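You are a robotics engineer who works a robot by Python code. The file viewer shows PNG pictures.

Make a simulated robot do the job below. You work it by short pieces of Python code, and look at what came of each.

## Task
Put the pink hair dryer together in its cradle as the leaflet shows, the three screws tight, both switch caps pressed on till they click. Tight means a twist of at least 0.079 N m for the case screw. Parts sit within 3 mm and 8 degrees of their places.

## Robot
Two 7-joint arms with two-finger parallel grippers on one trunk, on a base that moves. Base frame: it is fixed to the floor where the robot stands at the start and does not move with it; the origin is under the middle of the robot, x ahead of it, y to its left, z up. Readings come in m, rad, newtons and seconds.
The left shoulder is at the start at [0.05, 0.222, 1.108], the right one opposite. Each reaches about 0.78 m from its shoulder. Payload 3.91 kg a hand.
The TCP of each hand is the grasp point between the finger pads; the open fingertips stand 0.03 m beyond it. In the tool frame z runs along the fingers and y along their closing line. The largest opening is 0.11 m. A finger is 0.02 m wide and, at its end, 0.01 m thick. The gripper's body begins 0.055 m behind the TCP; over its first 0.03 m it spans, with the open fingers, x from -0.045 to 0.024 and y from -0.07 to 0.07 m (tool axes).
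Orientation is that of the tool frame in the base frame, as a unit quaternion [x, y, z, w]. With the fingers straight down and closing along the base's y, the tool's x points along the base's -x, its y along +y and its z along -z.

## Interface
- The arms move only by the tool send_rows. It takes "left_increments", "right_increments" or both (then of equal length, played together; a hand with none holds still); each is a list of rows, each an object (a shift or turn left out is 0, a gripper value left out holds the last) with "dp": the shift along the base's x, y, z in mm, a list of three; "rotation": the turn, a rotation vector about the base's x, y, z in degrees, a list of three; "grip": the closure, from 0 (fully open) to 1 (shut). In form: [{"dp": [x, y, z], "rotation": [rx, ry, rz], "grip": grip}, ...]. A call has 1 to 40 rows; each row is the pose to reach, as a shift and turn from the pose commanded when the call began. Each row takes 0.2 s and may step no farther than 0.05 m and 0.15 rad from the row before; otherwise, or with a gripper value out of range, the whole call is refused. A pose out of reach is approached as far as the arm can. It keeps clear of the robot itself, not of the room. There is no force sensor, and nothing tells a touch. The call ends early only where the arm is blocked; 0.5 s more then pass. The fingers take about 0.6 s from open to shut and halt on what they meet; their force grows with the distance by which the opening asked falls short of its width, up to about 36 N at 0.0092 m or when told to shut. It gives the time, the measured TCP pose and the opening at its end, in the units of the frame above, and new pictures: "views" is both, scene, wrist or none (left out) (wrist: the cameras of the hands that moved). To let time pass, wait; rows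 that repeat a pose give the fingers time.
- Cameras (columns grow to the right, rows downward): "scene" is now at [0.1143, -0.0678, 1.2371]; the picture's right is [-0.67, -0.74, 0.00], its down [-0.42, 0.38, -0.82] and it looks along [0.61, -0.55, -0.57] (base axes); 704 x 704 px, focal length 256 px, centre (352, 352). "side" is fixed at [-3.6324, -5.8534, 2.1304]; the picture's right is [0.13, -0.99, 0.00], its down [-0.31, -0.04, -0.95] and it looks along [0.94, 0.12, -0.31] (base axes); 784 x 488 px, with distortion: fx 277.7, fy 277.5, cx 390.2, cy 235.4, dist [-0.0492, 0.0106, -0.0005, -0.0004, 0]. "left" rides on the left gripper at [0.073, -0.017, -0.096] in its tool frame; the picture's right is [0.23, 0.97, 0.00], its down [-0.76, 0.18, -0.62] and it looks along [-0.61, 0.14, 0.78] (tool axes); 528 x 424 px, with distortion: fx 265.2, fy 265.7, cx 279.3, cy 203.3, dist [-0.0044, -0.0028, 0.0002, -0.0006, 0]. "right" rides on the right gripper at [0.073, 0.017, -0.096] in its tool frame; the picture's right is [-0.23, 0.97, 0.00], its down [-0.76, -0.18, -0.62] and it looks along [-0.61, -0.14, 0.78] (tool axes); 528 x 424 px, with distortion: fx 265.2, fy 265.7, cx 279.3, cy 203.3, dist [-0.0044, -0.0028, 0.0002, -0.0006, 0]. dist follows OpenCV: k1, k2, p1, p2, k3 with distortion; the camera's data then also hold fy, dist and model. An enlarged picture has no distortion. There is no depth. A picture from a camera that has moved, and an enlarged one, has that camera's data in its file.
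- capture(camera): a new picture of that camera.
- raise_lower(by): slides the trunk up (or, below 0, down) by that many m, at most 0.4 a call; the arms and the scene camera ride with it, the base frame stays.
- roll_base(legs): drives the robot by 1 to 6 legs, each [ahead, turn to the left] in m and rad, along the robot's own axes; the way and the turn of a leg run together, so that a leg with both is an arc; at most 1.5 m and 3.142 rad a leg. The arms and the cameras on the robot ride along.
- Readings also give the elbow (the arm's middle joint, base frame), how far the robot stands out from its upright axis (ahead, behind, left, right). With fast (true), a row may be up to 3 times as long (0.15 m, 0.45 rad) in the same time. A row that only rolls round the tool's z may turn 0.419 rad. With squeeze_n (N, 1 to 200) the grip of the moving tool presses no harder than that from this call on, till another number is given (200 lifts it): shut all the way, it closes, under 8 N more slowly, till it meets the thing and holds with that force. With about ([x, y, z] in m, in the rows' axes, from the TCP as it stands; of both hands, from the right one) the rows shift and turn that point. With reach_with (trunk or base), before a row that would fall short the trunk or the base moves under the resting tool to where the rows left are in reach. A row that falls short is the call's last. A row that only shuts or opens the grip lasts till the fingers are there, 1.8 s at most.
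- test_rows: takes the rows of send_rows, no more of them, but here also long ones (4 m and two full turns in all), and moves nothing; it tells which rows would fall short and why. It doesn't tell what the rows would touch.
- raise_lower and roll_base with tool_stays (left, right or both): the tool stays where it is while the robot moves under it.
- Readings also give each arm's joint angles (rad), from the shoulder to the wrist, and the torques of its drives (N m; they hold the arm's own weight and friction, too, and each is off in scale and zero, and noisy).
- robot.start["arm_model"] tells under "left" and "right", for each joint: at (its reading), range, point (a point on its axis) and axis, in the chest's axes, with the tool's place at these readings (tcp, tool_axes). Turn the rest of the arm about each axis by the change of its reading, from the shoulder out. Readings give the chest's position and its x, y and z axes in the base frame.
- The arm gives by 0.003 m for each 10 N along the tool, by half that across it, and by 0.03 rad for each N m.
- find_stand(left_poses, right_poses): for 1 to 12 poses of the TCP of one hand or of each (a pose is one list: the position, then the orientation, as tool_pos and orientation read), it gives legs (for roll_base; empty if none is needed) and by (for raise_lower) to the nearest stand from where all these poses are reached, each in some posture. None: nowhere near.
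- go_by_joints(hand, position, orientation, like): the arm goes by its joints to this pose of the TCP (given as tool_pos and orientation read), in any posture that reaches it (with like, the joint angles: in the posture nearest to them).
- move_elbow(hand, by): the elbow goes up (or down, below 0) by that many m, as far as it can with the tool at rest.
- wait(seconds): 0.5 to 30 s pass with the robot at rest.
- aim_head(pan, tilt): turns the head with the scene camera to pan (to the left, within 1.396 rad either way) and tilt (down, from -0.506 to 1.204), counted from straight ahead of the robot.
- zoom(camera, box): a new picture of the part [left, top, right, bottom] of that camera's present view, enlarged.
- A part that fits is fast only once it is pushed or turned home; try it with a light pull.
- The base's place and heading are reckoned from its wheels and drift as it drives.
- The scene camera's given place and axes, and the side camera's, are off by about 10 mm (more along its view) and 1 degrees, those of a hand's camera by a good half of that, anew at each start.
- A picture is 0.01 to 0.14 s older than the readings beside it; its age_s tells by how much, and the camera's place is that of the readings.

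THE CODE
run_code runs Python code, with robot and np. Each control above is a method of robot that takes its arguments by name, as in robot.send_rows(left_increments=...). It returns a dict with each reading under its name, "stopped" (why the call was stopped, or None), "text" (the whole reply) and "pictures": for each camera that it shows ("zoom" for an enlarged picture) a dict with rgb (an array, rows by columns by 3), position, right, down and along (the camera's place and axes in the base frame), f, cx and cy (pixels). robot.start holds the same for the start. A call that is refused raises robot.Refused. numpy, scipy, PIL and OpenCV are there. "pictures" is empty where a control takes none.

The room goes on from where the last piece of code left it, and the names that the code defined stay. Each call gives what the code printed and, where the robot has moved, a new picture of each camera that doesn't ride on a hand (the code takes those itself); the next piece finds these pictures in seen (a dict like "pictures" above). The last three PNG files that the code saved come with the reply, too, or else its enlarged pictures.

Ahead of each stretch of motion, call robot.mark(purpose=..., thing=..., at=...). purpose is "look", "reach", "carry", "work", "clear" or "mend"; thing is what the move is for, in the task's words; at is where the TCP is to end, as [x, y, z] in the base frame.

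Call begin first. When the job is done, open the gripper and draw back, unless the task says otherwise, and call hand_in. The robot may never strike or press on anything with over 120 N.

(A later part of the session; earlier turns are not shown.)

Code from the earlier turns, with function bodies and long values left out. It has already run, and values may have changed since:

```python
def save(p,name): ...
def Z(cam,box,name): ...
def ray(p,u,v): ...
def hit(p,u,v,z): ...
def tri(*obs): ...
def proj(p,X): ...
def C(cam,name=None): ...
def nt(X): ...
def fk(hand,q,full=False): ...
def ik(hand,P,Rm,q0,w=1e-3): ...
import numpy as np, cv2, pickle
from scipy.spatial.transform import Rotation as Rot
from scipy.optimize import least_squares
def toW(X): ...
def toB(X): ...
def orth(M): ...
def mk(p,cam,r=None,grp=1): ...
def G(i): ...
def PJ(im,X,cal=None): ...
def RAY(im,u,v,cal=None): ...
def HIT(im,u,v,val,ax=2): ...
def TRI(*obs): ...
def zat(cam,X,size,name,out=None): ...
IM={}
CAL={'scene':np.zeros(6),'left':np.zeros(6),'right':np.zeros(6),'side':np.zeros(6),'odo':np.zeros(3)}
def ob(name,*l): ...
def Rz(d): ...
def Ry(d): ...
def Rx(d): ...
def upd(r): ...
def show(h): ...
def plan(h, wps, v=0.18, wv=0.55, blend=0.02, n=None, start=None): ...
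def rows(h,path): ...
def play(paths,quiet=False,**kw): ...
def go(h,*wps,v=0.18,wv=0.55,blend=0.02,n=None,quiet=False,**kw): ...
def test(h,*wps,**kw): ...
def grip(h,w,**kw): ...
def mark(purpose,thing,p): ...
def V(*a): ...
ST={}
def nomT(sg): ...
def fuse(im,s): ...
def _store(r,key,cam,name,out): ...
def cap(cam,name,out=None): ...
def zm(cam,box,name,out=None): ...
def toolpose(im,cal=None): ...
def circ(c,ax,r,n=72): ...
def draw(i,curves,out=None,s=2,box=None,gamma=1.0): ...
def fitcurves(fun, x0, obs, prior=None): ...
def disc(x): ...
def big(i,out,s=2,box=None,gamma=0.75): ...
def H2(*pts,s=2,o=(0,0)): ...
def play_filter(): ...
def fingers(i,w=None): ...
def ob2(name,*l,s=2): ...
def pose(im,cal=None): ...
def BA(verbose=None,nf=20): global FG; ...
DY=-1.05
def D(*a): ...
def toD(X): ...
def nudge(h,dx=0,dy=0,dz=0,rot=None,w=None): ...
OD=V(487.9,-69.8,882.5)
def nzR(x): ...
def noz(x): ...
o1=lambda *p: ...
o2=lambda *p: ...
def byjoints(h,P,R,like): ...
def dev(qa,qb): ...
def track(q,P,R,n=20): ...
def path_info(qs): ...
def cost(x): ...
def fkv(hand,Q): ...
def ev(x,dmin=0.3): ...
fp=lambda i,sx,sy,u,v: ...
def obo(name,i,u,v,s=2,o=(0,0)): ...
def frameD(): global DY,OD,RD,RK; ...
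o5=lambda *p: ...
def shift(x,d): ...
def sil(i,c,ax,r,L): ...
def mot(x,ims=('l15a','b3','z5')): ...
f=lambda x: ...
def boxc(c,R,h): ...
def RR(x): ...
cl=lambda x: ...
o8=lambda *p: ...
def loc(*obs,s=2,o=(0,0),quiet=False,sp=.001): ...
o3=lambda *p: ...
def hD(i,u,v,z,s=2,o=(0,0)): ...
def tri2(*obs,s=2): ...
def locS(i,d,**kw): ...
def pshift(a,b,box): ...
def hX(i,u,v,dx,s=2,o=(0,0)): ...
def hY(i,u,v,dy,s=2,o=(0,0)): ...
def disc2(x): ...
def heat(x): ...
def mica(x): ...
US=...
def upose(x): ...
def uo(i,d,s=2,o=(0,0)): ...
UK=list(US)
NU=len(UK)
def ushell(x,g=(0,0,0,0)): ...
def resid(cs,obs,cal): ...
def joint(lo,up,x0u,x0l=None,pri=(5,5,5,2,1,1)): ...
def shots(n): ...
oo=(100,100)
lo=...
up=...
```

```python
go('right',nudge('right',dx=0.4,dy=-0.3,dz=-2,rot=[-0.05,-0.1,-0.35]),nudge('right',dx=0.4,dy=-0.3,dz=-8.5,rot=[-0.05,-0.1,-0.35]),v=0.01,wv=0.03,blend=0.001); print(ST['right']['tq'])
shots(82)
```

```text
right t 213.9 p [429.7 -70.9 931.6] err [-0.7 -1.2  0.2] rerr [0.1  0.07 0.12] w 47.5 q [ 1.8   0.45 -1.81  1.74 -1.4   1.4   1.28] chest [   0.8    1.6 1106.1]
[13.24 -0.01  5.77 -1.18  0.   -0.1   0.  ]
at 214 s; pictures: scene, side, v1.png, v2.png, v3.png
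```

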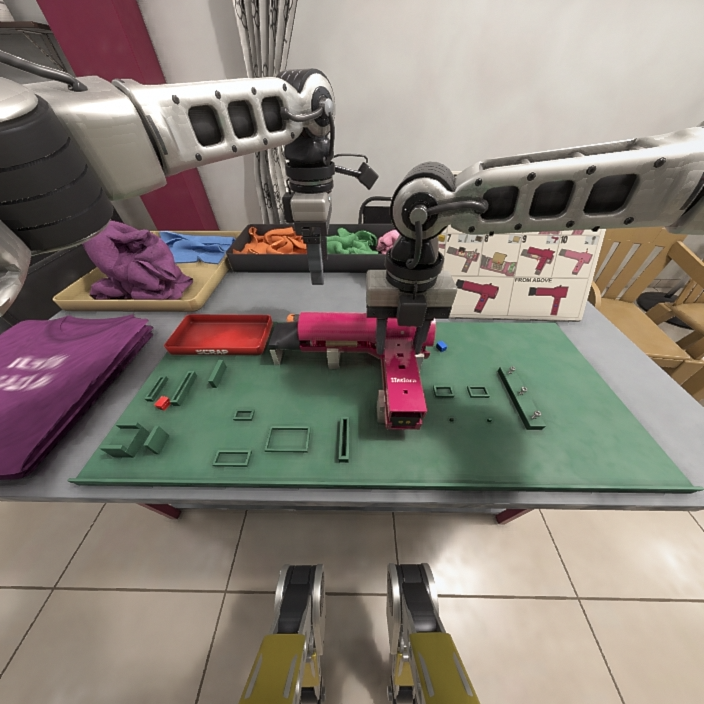

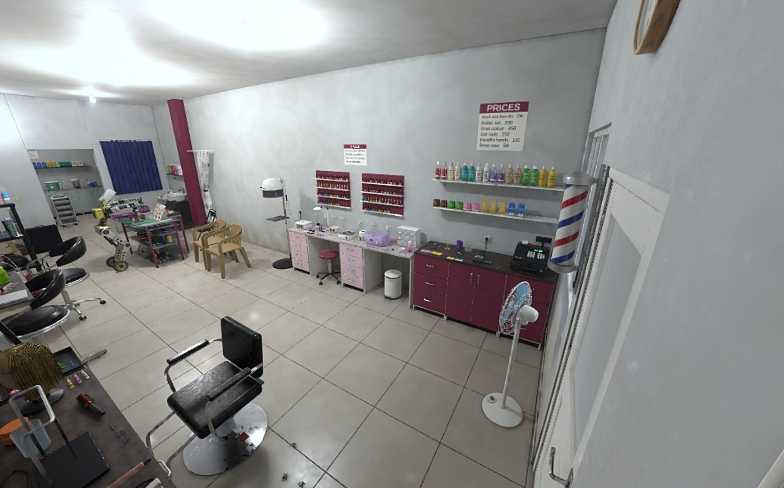

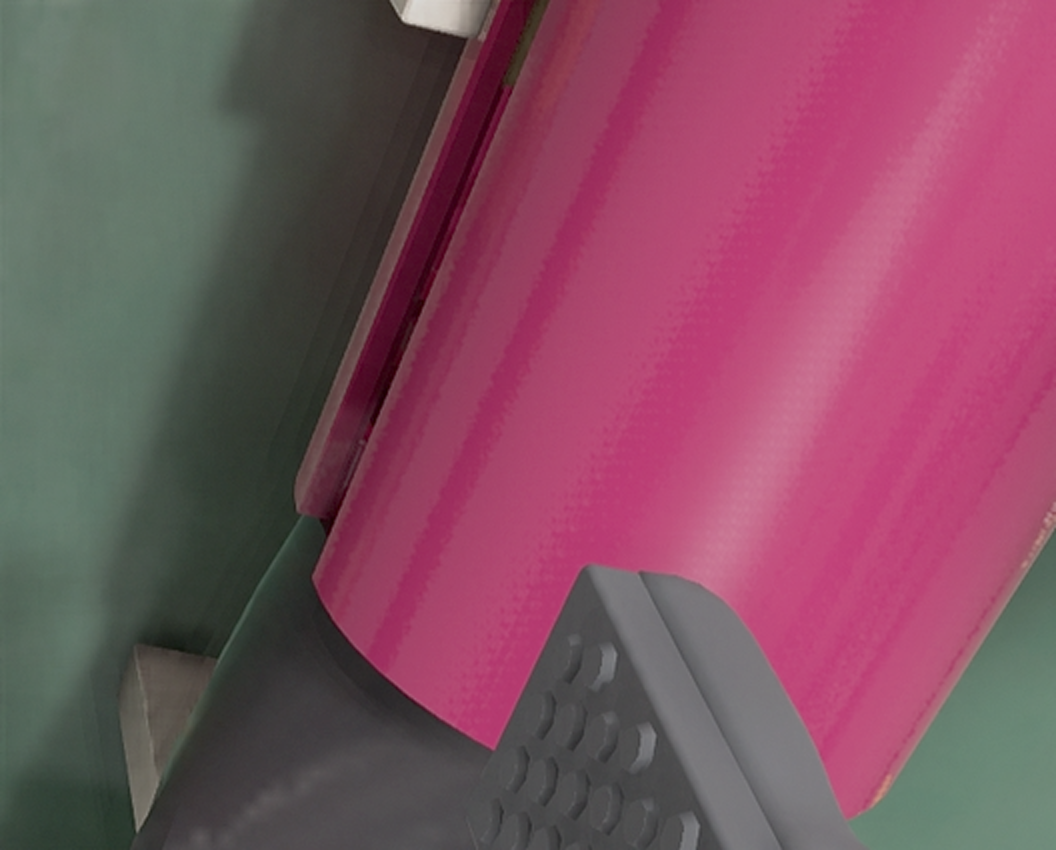

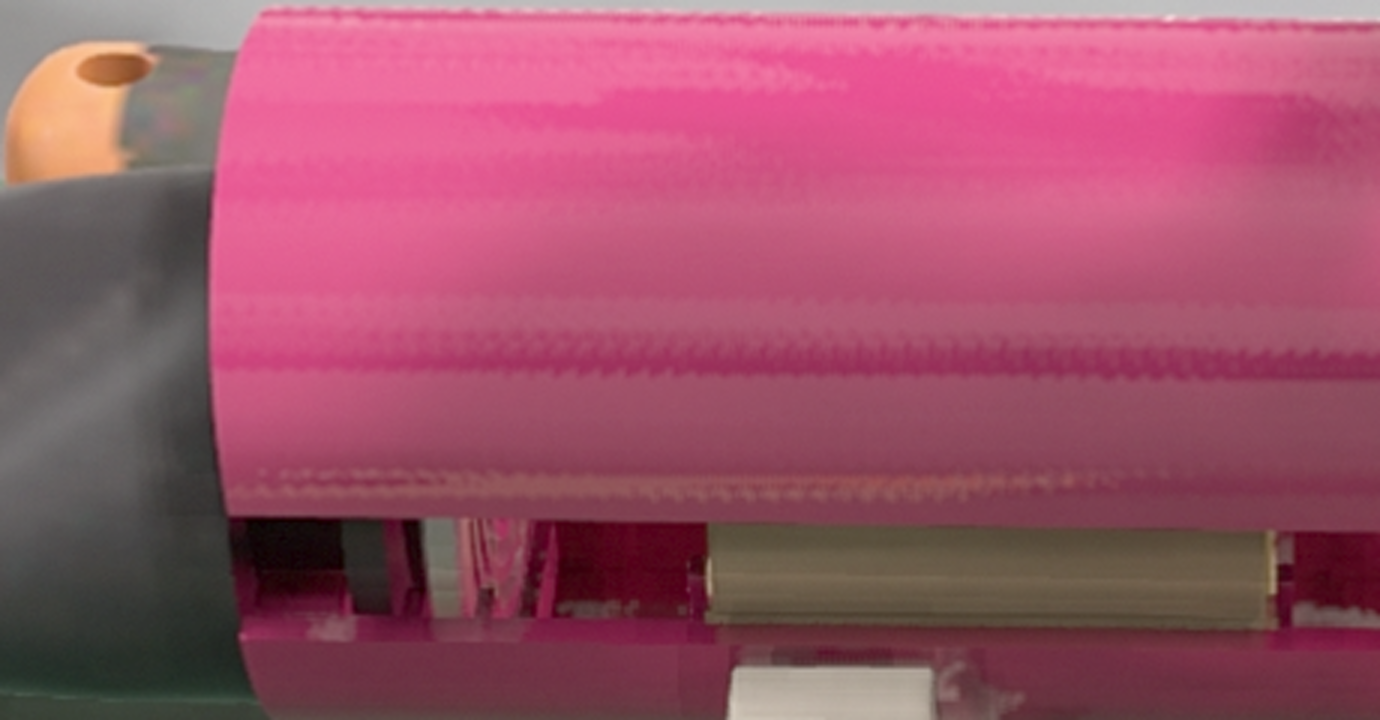

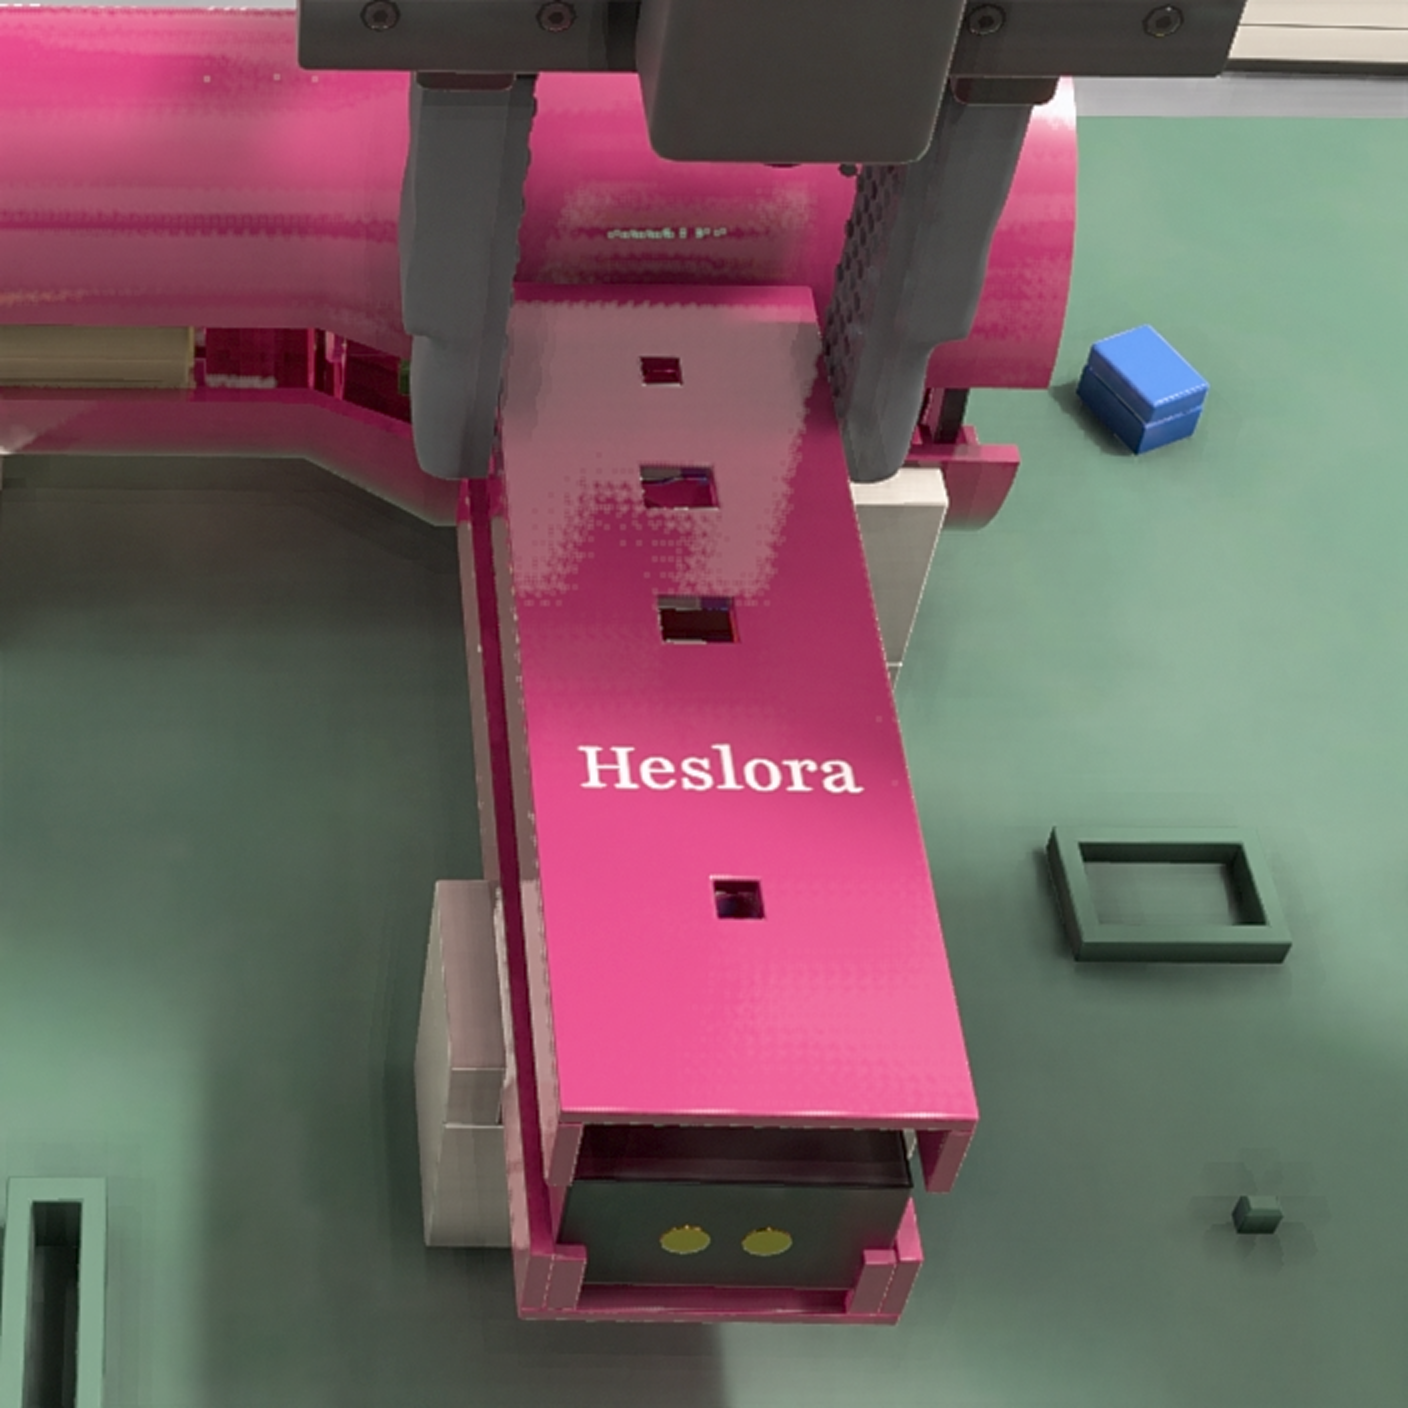

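```python
oo=(100,100)
def lower_obs(n): return uo('s%da'%n,dict(fn=(238,637)),3,(100,100))+uo('s%db'%n,dict(rn=(1019,461),rni=(1016,446),elb=(530,1258),erb=(923,1263),eli=(553,1258),eri=(899,1263),kn=(305,401)))+uo('l%da'%n,dict(ff=(300,513),mo_fl=(503,84)))
lo=lower_obs(82)
up=uo('s82a',dict(fn=(226,516)),3,oo)+[('s82a',NU,o3((245,30),(218,150),(209,290),(215,420)))]+uo('s82b',dict(h1=(661,371),h2=(678,486),h3=(698,620),h4=(738,897),el=(560,1110),er=(978,1117),elb=(547,1185),erb=(950,1192),rr=(809,288),rn=(1050,387),kn=(322,329)))+[('s82b',NU+1,H2((1077,160),(1070,270)))]+uo('l82a',dict(ff=(312,579)))+[('l82a',NU,H2((385,673),(480,741))),('l82a',NU+3,H2((423,305),(525,62)))]
x,rel,rv=joint(lo,up,np.r_[D(0,0,15)*1e3,DY,0,0])
```

```text
res [-0.4  1.2  0.2 -1.4 -0.3 -0.6 -0.9 -0.1  0.2  0.4 -0.4  0.1  0.3  0.1  1.9  0.7 -0.5  2.9  0.1 -2.1  0.9 -1.4 -2.  -0.2 -0.2  0.2 -1.2  1.6 -1.1  1.6 -1.3
 -0.2 -0.2  0.8 -0.4  0.4  2.4  0.8 -0.9 -1.4  2.5 -1.  -0.1  0.4 -0.7 -1.5 -1.9 -2.3  0.2 -1.   0.6 -1.1  1.2 -0.1  1.1 -0.4]
lower [486.51 -69.39 881.39  -1.53] geom [-0.92 -0.43 -0.41  0.09] cams ['left_122', 'scene_122'] [-0.09 -1.3   1.73  0.36  1.15 -1.41]
rel [ 0.72 -1.38 15.54] rot [ 0.04  0.24 -0.26]
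front [ 1.5  -1.38 15.66]
rear [ 0.43 -1.38 15.49]
end [ 0.72 -0.56 16.29]
grip [ 0.72 -1.12 15.78]
at 214 s; pictures: none, as the robot has not moved
```

```python
go('right',nudge('right',dx=-0.5,dy=0.8,dz=-1.5,rot=[0,-0.05,0.22]),v=0.004,wv=0.02); print(ST['right']['tq'])
shots(83)
```

```text
right t 215.1 p [429.4 -69.7 930. ] err [-0.5 -0.7  0.1] rerr [0.08 0.23 0.01] w 47.5 q [ 1.8   0.45 -1.81  1.74 -1.4   1.4   1.28] chest [   0.7    1.6 1106.1]
[13.24 -0.5   5.8  -1.4   0.07  0.01 -0.06]
at 215 s; pictures: scene, side, v1.png, v2.png, v3.png
```

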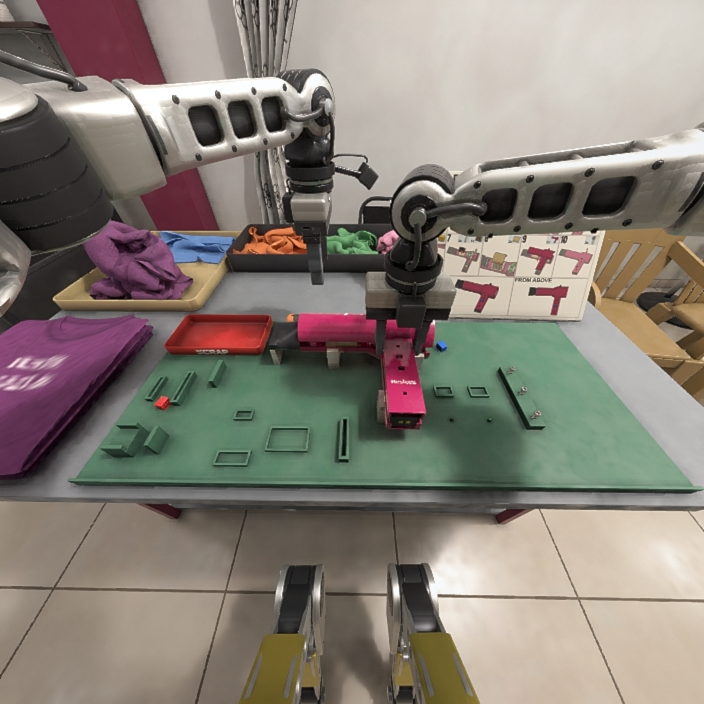

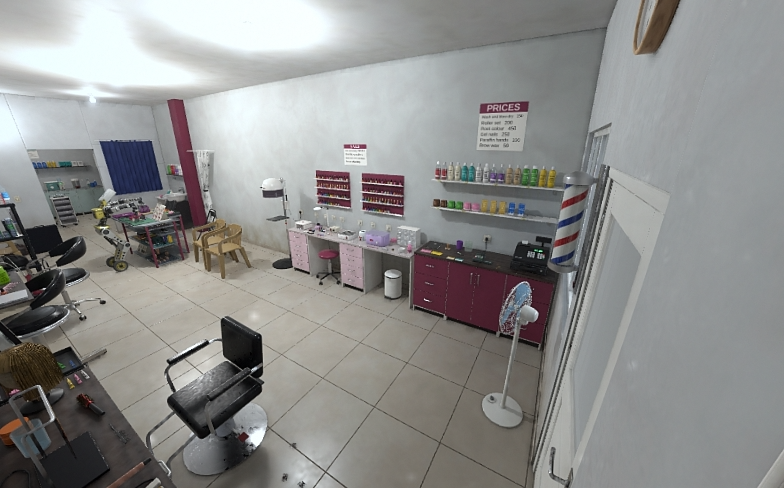

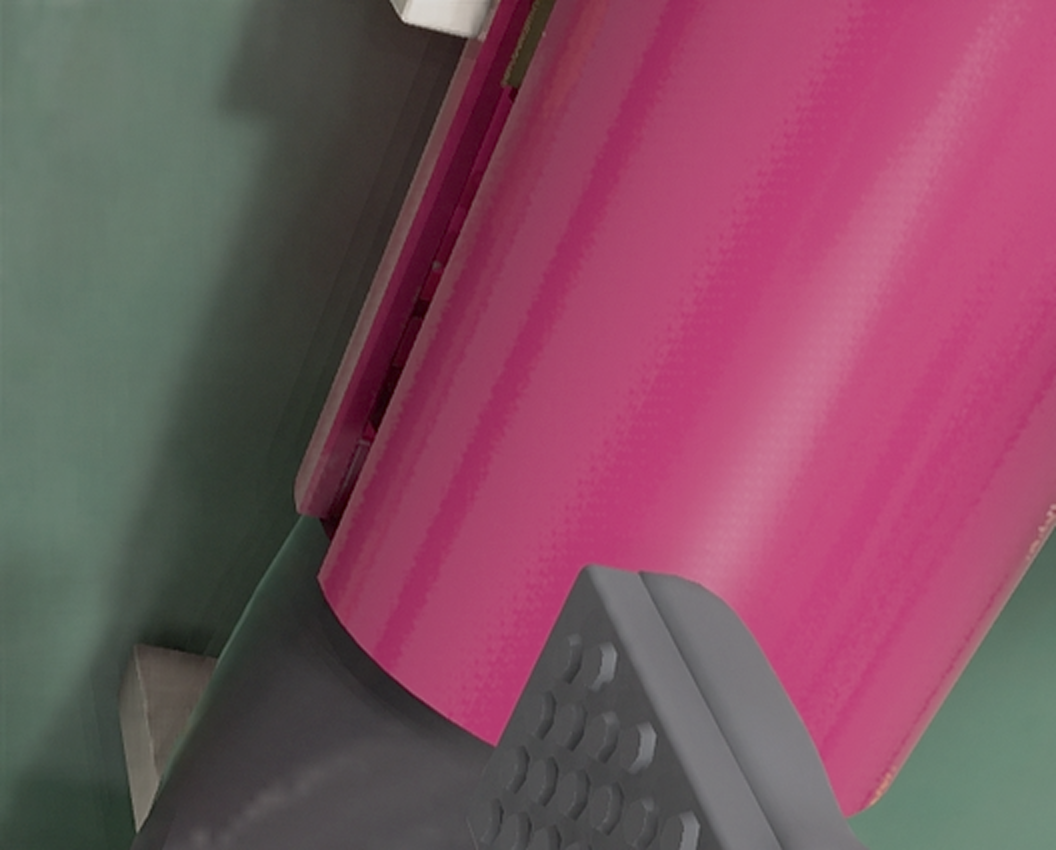

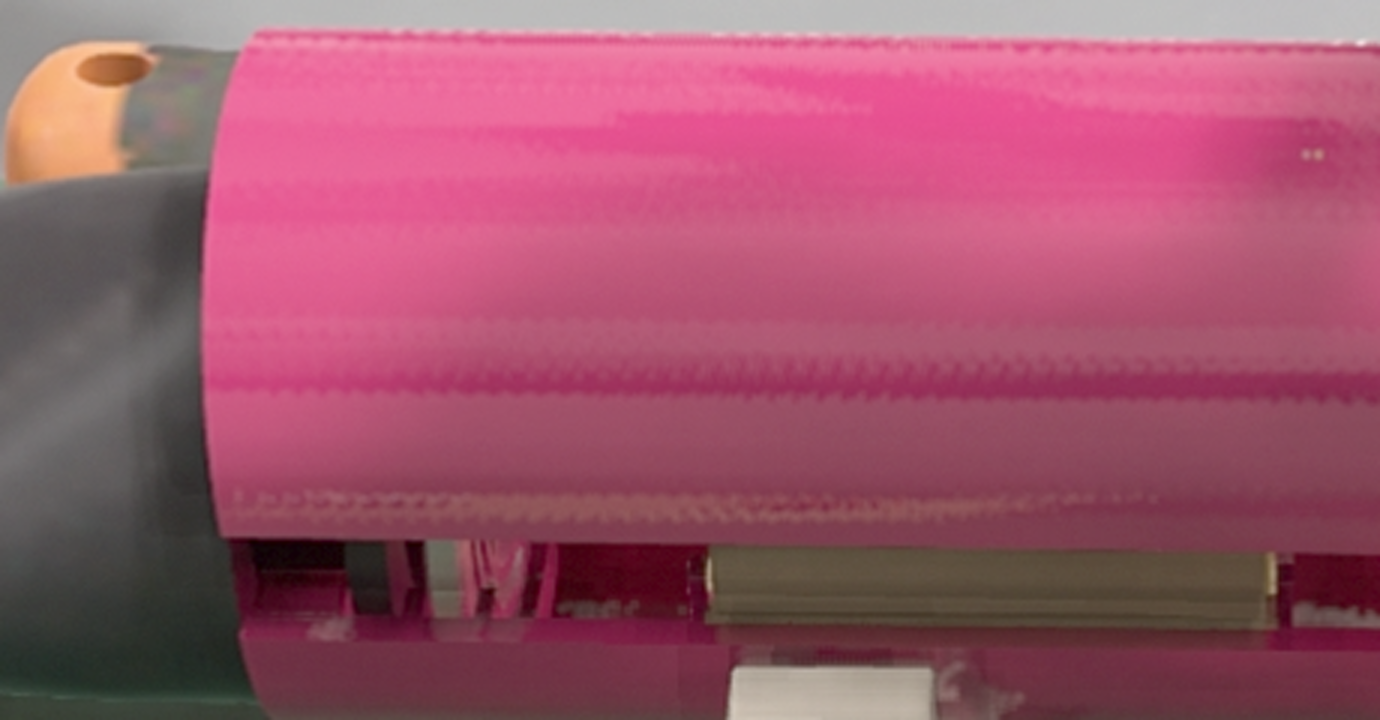

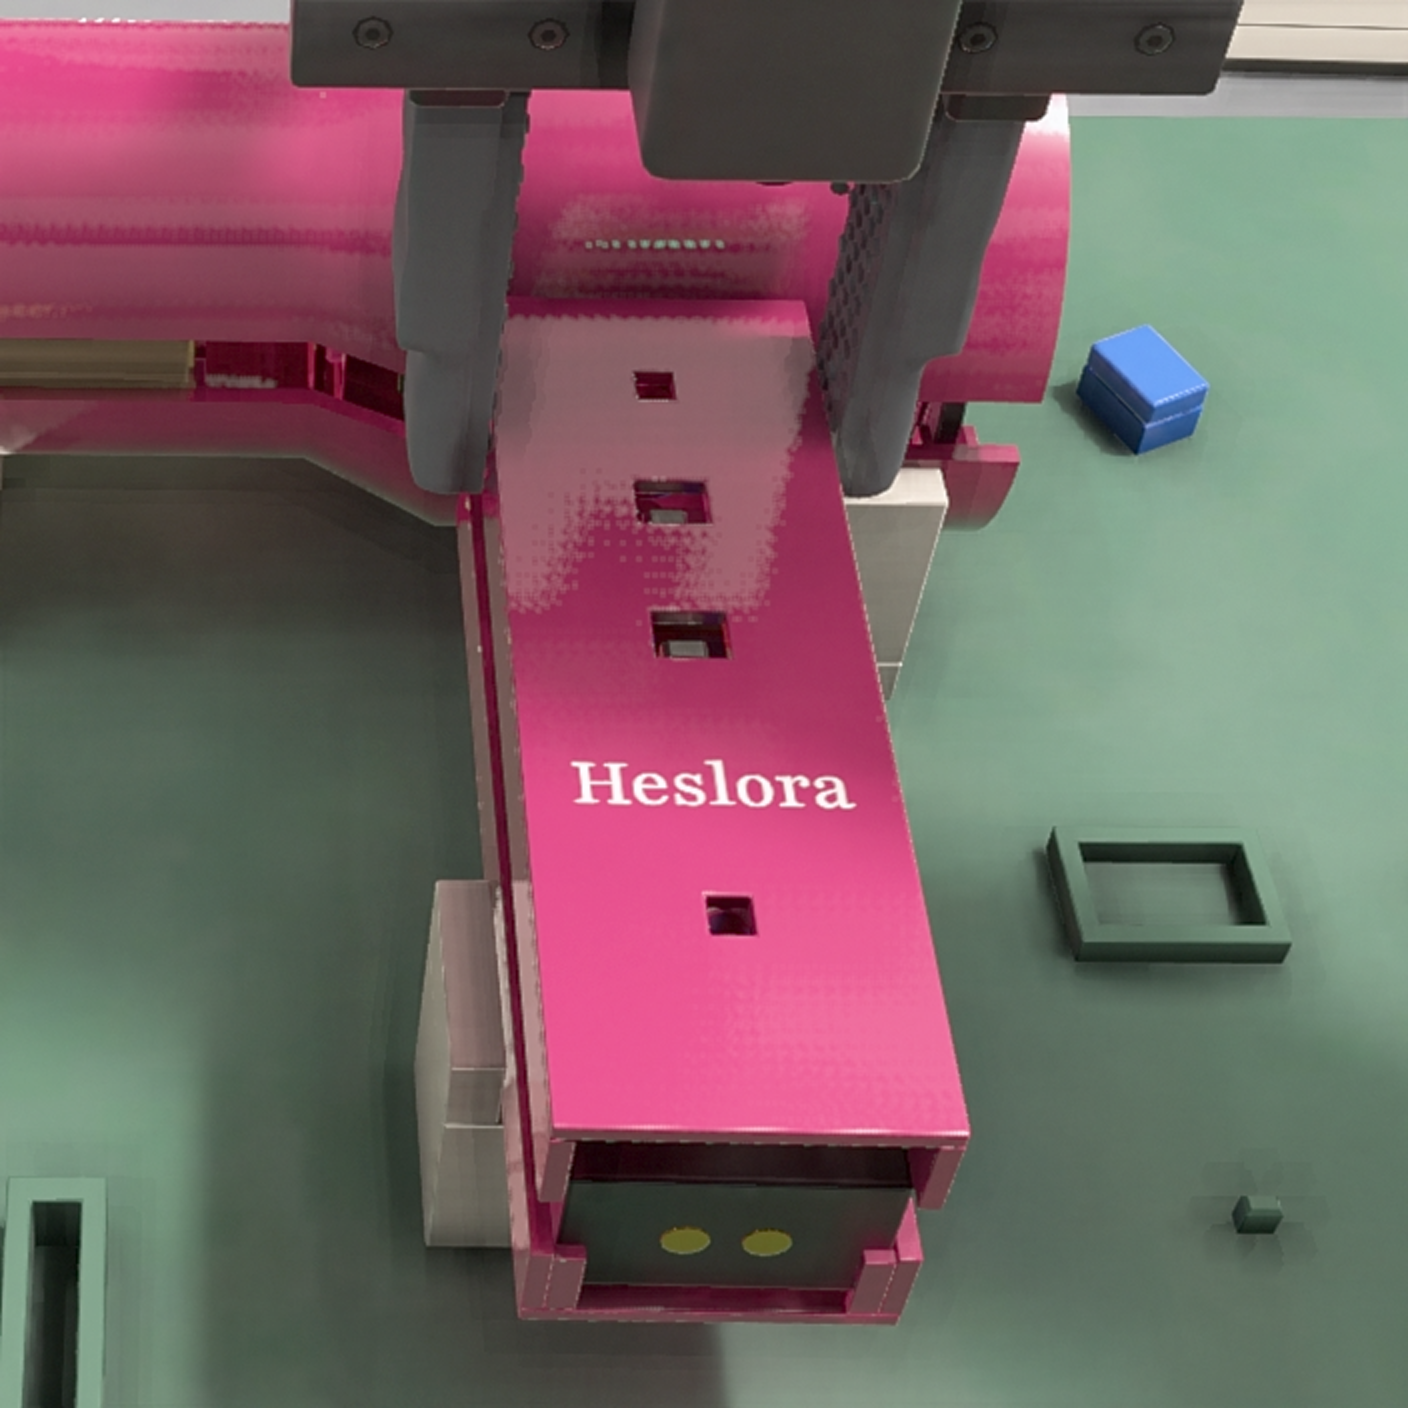

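```python
oo=(100,100)
lo=lower_obs(83)
up=uo('s83a',dict(fn=(220,537)),3,oo)+[('s83a',NU,o3((240,50),(212,170),(203,310),(209,440)))]+uo('s83b',dict(h1=(654,386),h2=(672,501),h3=(691,635),h4=(730,914),el=(553,1129),er=(970,1135),elb=(539,1201),erb=(942,1207),rr=(803,302),rn=(1044,402),kn=(316,343)))+[('s83b',NU+1,H2((1070,170),(1063,285)))]+uo('l83a',dict(ff=(317,578)))+[('l83a',NU,H2((388,671),(482,738))),('l83a',NU+3,H2((428,305),(530,62)))]
x,rel,rv=joint(lo,up,np.r_[D(0,0,14)*1e3,DY,0,0])
```

```text
res [-0.1  1.3  0.2 -1.4 -0.3 -0.6 -0.9 -0.2  0.1  0.3 -0.4  0.1  0.2  0.1  1.6  0.8 -0.4  2.9  0.1 -2.   0.9 -1.2 -1.9 -0.2 -0.1  0.3 -0.7  1.3 -1.5  1.7 -1.2
  0.2  0.1  0.6 -0.8 -0.6  1.9  0.5 -0.4 -0.9  2.2  0.2 -0.3  0.5 -1.1 -2.5 -1.6 -2.8 -0.  -1.2  0.3 -0.7  0.8 -0.1  0.9 -0.4]
lower [486.56 -69.42 881.39  -1.53] geom [-0.95 -0.46 -0.36  0.06] cams ['left_123', 'scene_123'] [-0.04 -1.28  1.6   0.32  1.1  -1.45]
rel [-0.29 -0.62 13.7 ] rot [ 0.04  0.16 -0.26]
front [ 0.46 -0.62 13.82]
rear [-0.57 -0.61 13.66]
end [-0.29  0.18 14.19]
grip [-0.29 -0.36 13.86]
at 215 s; pictures: none, as the robot has not moved
```

```python
go('right',nudge('right',dx=0.15,dy=0.2,dz=-2,rot=[0,0,0.12]),nudge('right',dx=0.15,dy=0.2,dz=-8.5,rot=[0,0,0.12]),v=0.008,wv=0.02,blend=0.001); print(ST['right']['tq'])
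shots(84)
```

```text
right t 216.8 p [430.7 -68.9 923. ] err [ 0.6 -0.1  1.6] rerr [ 0.15  0.48 -0.11] w 47.5 q [ 1.78  0.44 -1.82  1.73 -1.4   1.4   1.28] chest [   0.7    1.7 1106.1]
[12.35  0.2   4.85 -0.54 -0.07 -0.19 -0.01]
at 217 s; pictures: scene, side, v1.png, v2.png, v3.png
```

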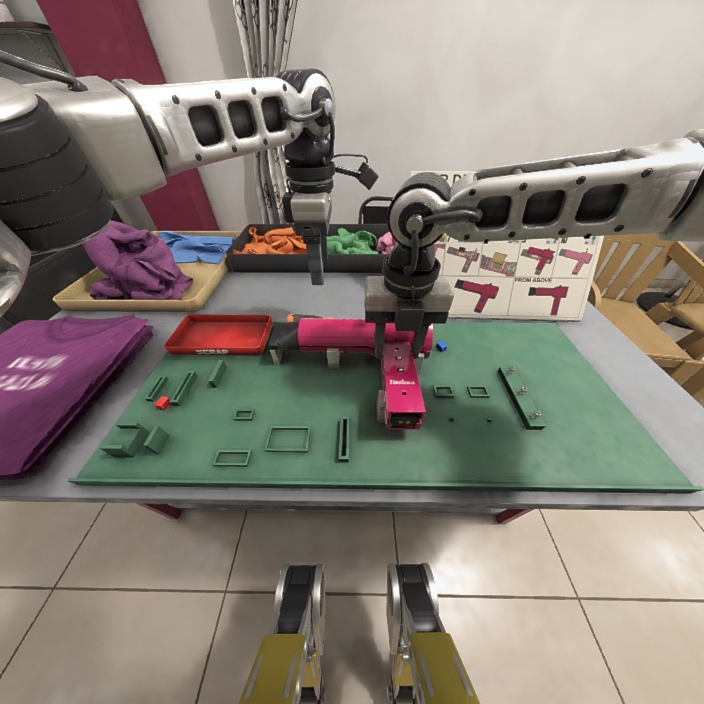

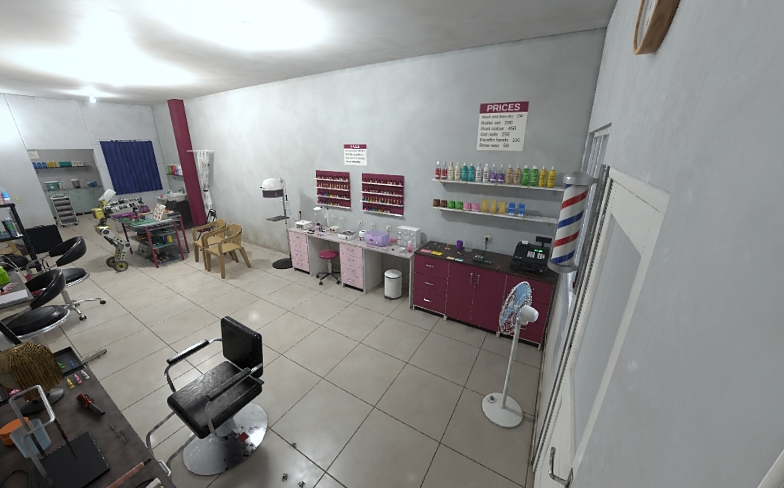

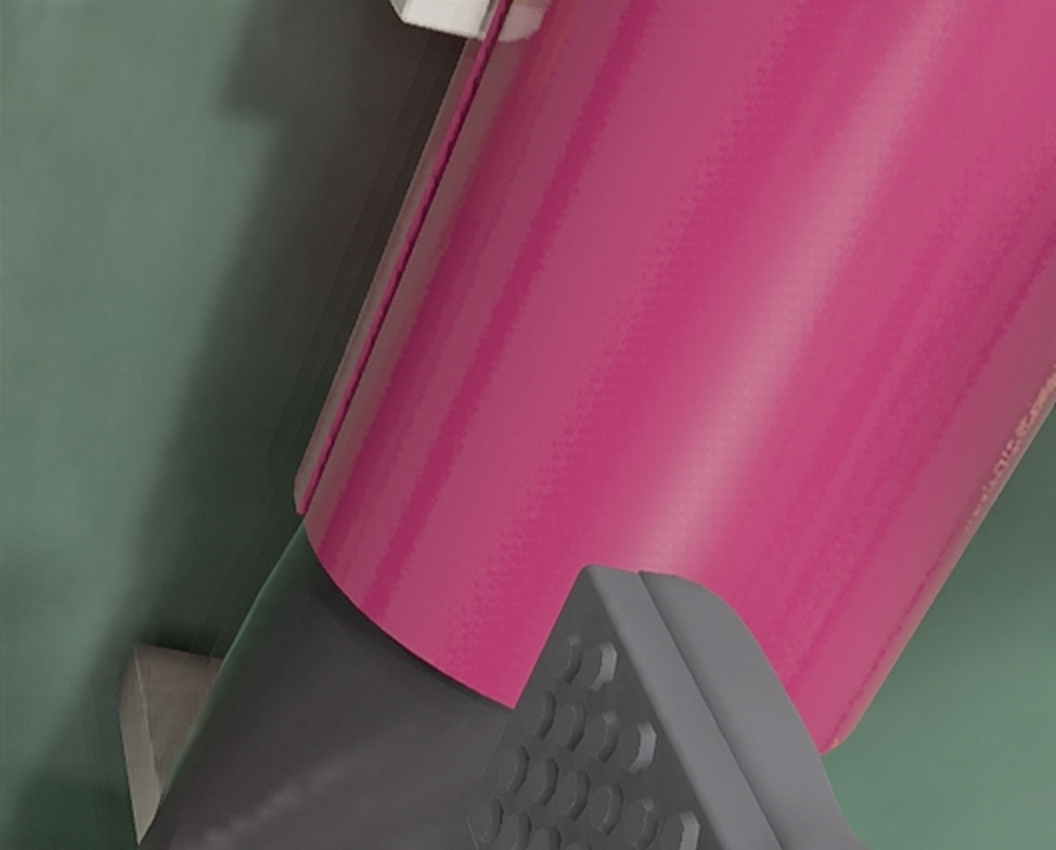

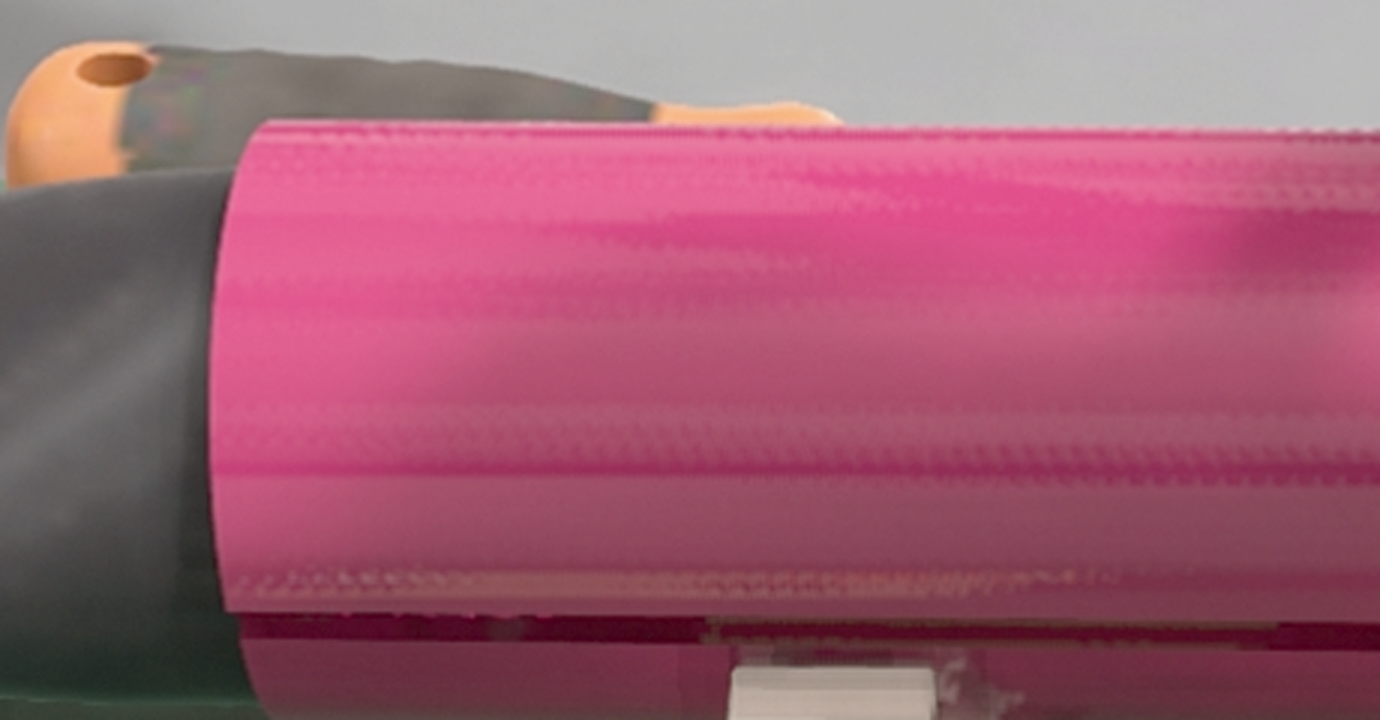

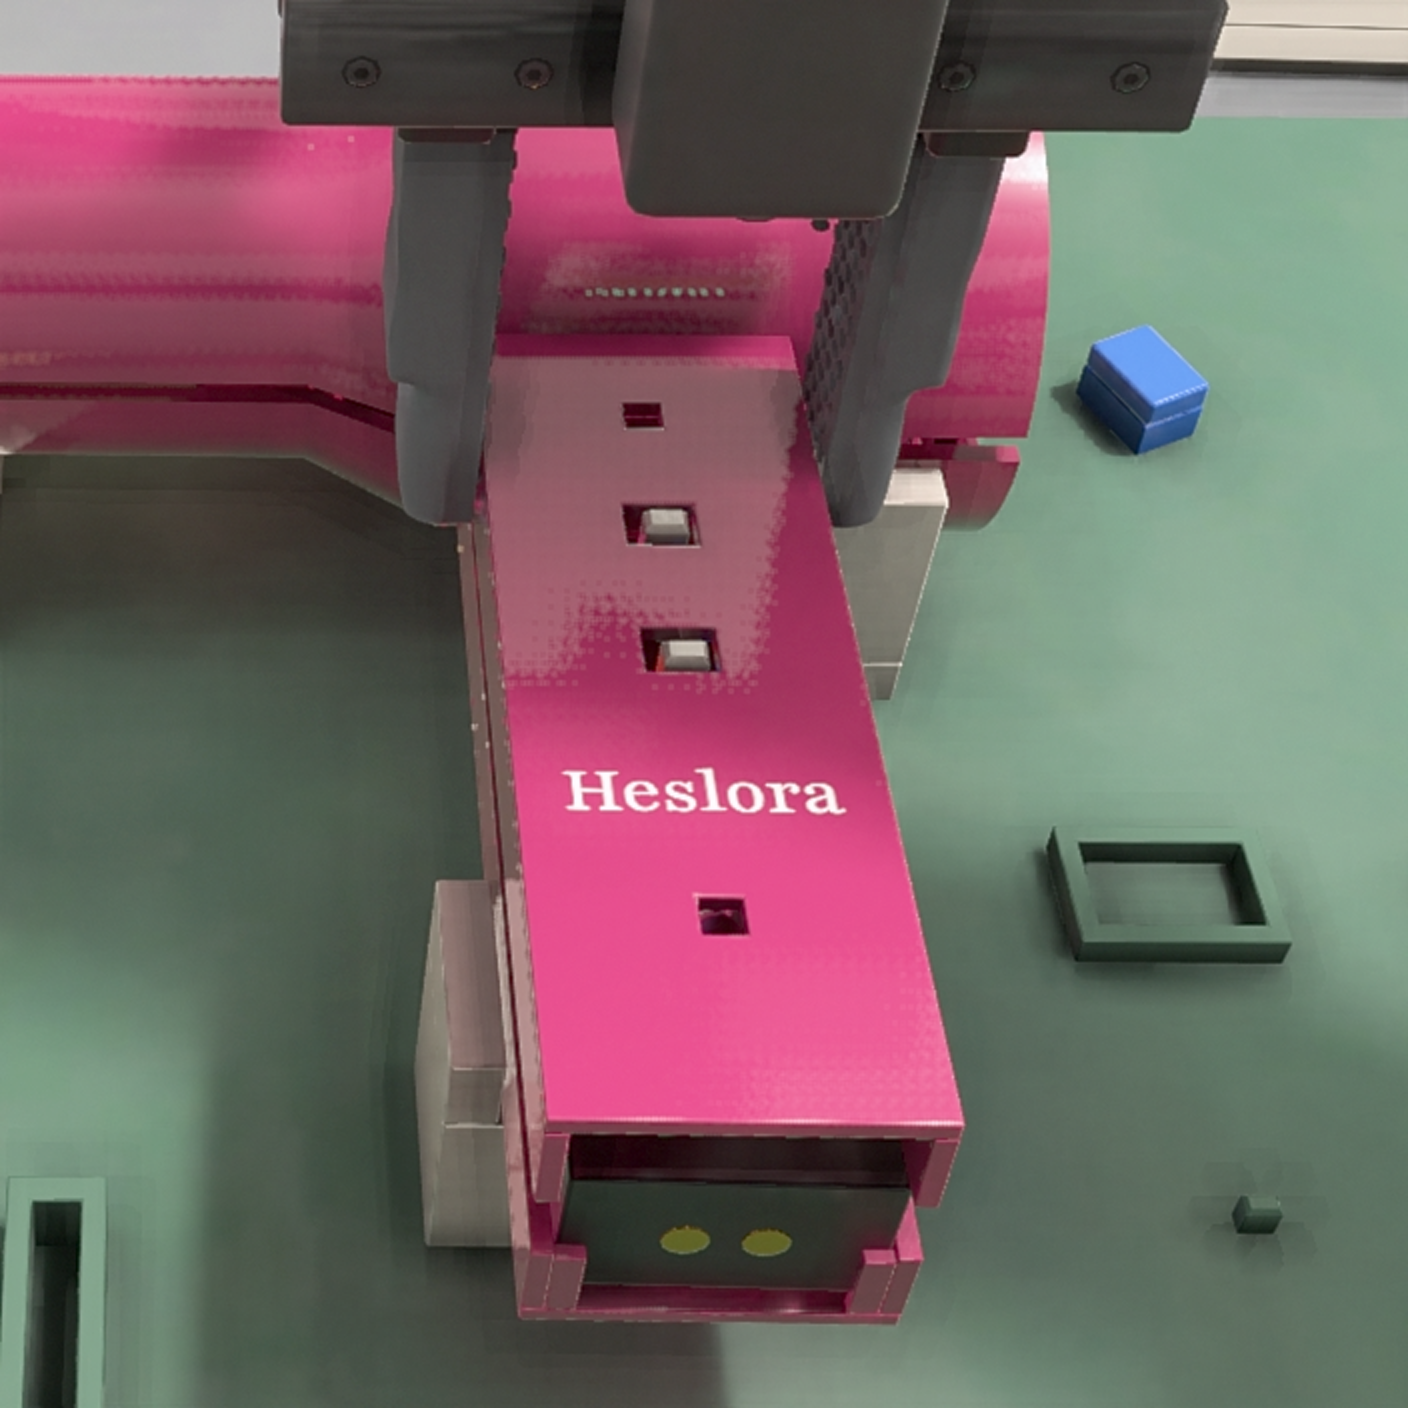

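```python
oo=(100,100)
lo=uo('s84a',dict(fn=(238,637)),3,(100,100))+uo('s84b',dict(rn=(1019,461),elb=(530,1258),erb=(923,1263),eli=(553,1258),eri=(899,1263),kn=(305,401)))+uo('l84a',dict(ff=(300,513)))
up=uo('s84a',dict(fn=(226,612)),3,oo)+[('s84a',NU,o3((250,140),(218,250),(210,390),(215,520)))]+uo('s84b',dict(h1=(643,415),h2=(661,524),h3=(680,650),h4=(722,915),el=(547,1119),er=(963,1125),elb=(533,1200),erb=(937,1206),rr=(790,337),rn=(1027,437),kn=(312,386)))+[('s84b',NU+1,H2((1050,220),(1045,320)))]+uo('l84a',dict(ff=(304,523)))+[('l84a',NU,H2((372,620),(500,700))),('l84a',NU+3,H2((392,305),(497,42)))]
x,rel,rv=joint(lo,up,np.r_[D(0,0,4)*1e3,DY,0,3],pri=(5,5,5,2,1,3))
zm('scene',[380,395,432,437],'s84c'); big('s84c','v1.png',gamma=.6)
```

```text
res [-0.3  0.6  0.2 -0.3 -0.3 -0.7 -0.3  0.4  0.2 -0.4 -0.2  0.1  3.   1.1 -0.3  0.7 -0.1 -2.3 -0.7 -0.8  0.4  0.6 -0.2  2.4 -0.8  1.7 -0.3  0.2 -0.4 -0.6 -1.2
  0.8  1.3  1.   0.6 -0.9  2.2 -0.7 -0.4  1.   0.1 -2.  -2.9 -3.5  0.8 -0.5  0.1 -1.6 -0.5  1.  -0.4  0.5]
lower [487.1  -70.74 881.42  -1.67] geom [ 0.19 -0.26 -0.07 -0.28] cams ['left_124', 'scene_124'] [ 0.32 -0.38 -0.16 -0.1   0.53 -0.15]
rel [-0.9   0.31  3.89] rot [-0.37  3.57 -0.18]
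front [-0.39  0.31  2.78]
rear [-1.08  0.31  4.3 ]
end [-0.55  0.92 14.96]
grip [-0.78  0.51  7.44]
at 217 s; pictures: v1.png
```

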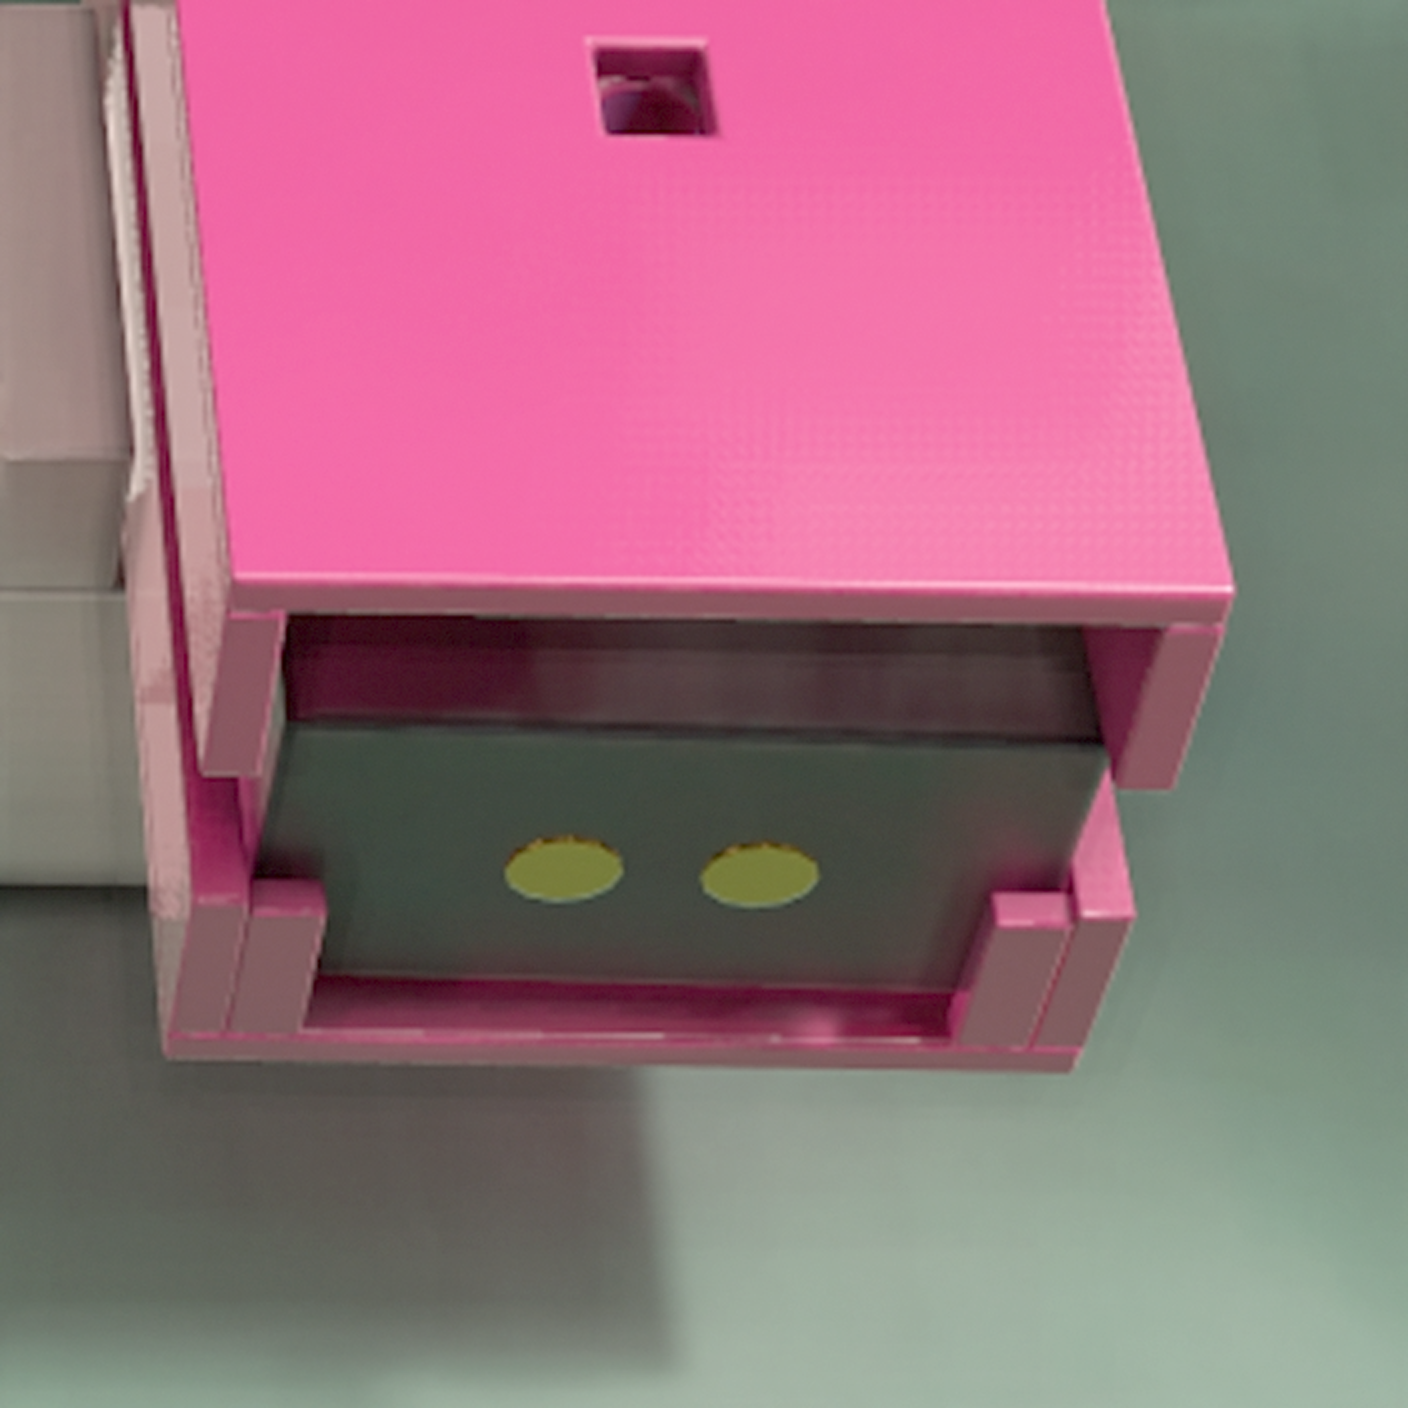

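```python
mark('mend','upper shell',D(-59,0,33.5))
go('right',nudge('right',dz=2.2),nudge('right',dx=0.5,dy=-0.5,dz=2.2,rot=[0.15,0,0.2]),v=0.005,wv=0.012,blend=0.0006); print(ST['right']['tq'])
shots(85); zm('scene',[380,395,432,437],'s85c'); big('s85c','v1.png',gamma=.6)
```

```text
right t 218.5 p [430.6 -69.6 923.4] err [-0.  -0.3 -0.2] rerr [-0.23 -0.15  0.03] w 47.5 q [ 1.79  0.45 -1.82  1.74 -1.41  1.39  1.28] chest [   0.8    1.6 1106.1]
[14.19  0.57  5.51 -0.97 -0.09 -0.04 -0.05]
at 219 s; pictures: scene, side, v2.png, v3.png, v1.png
```

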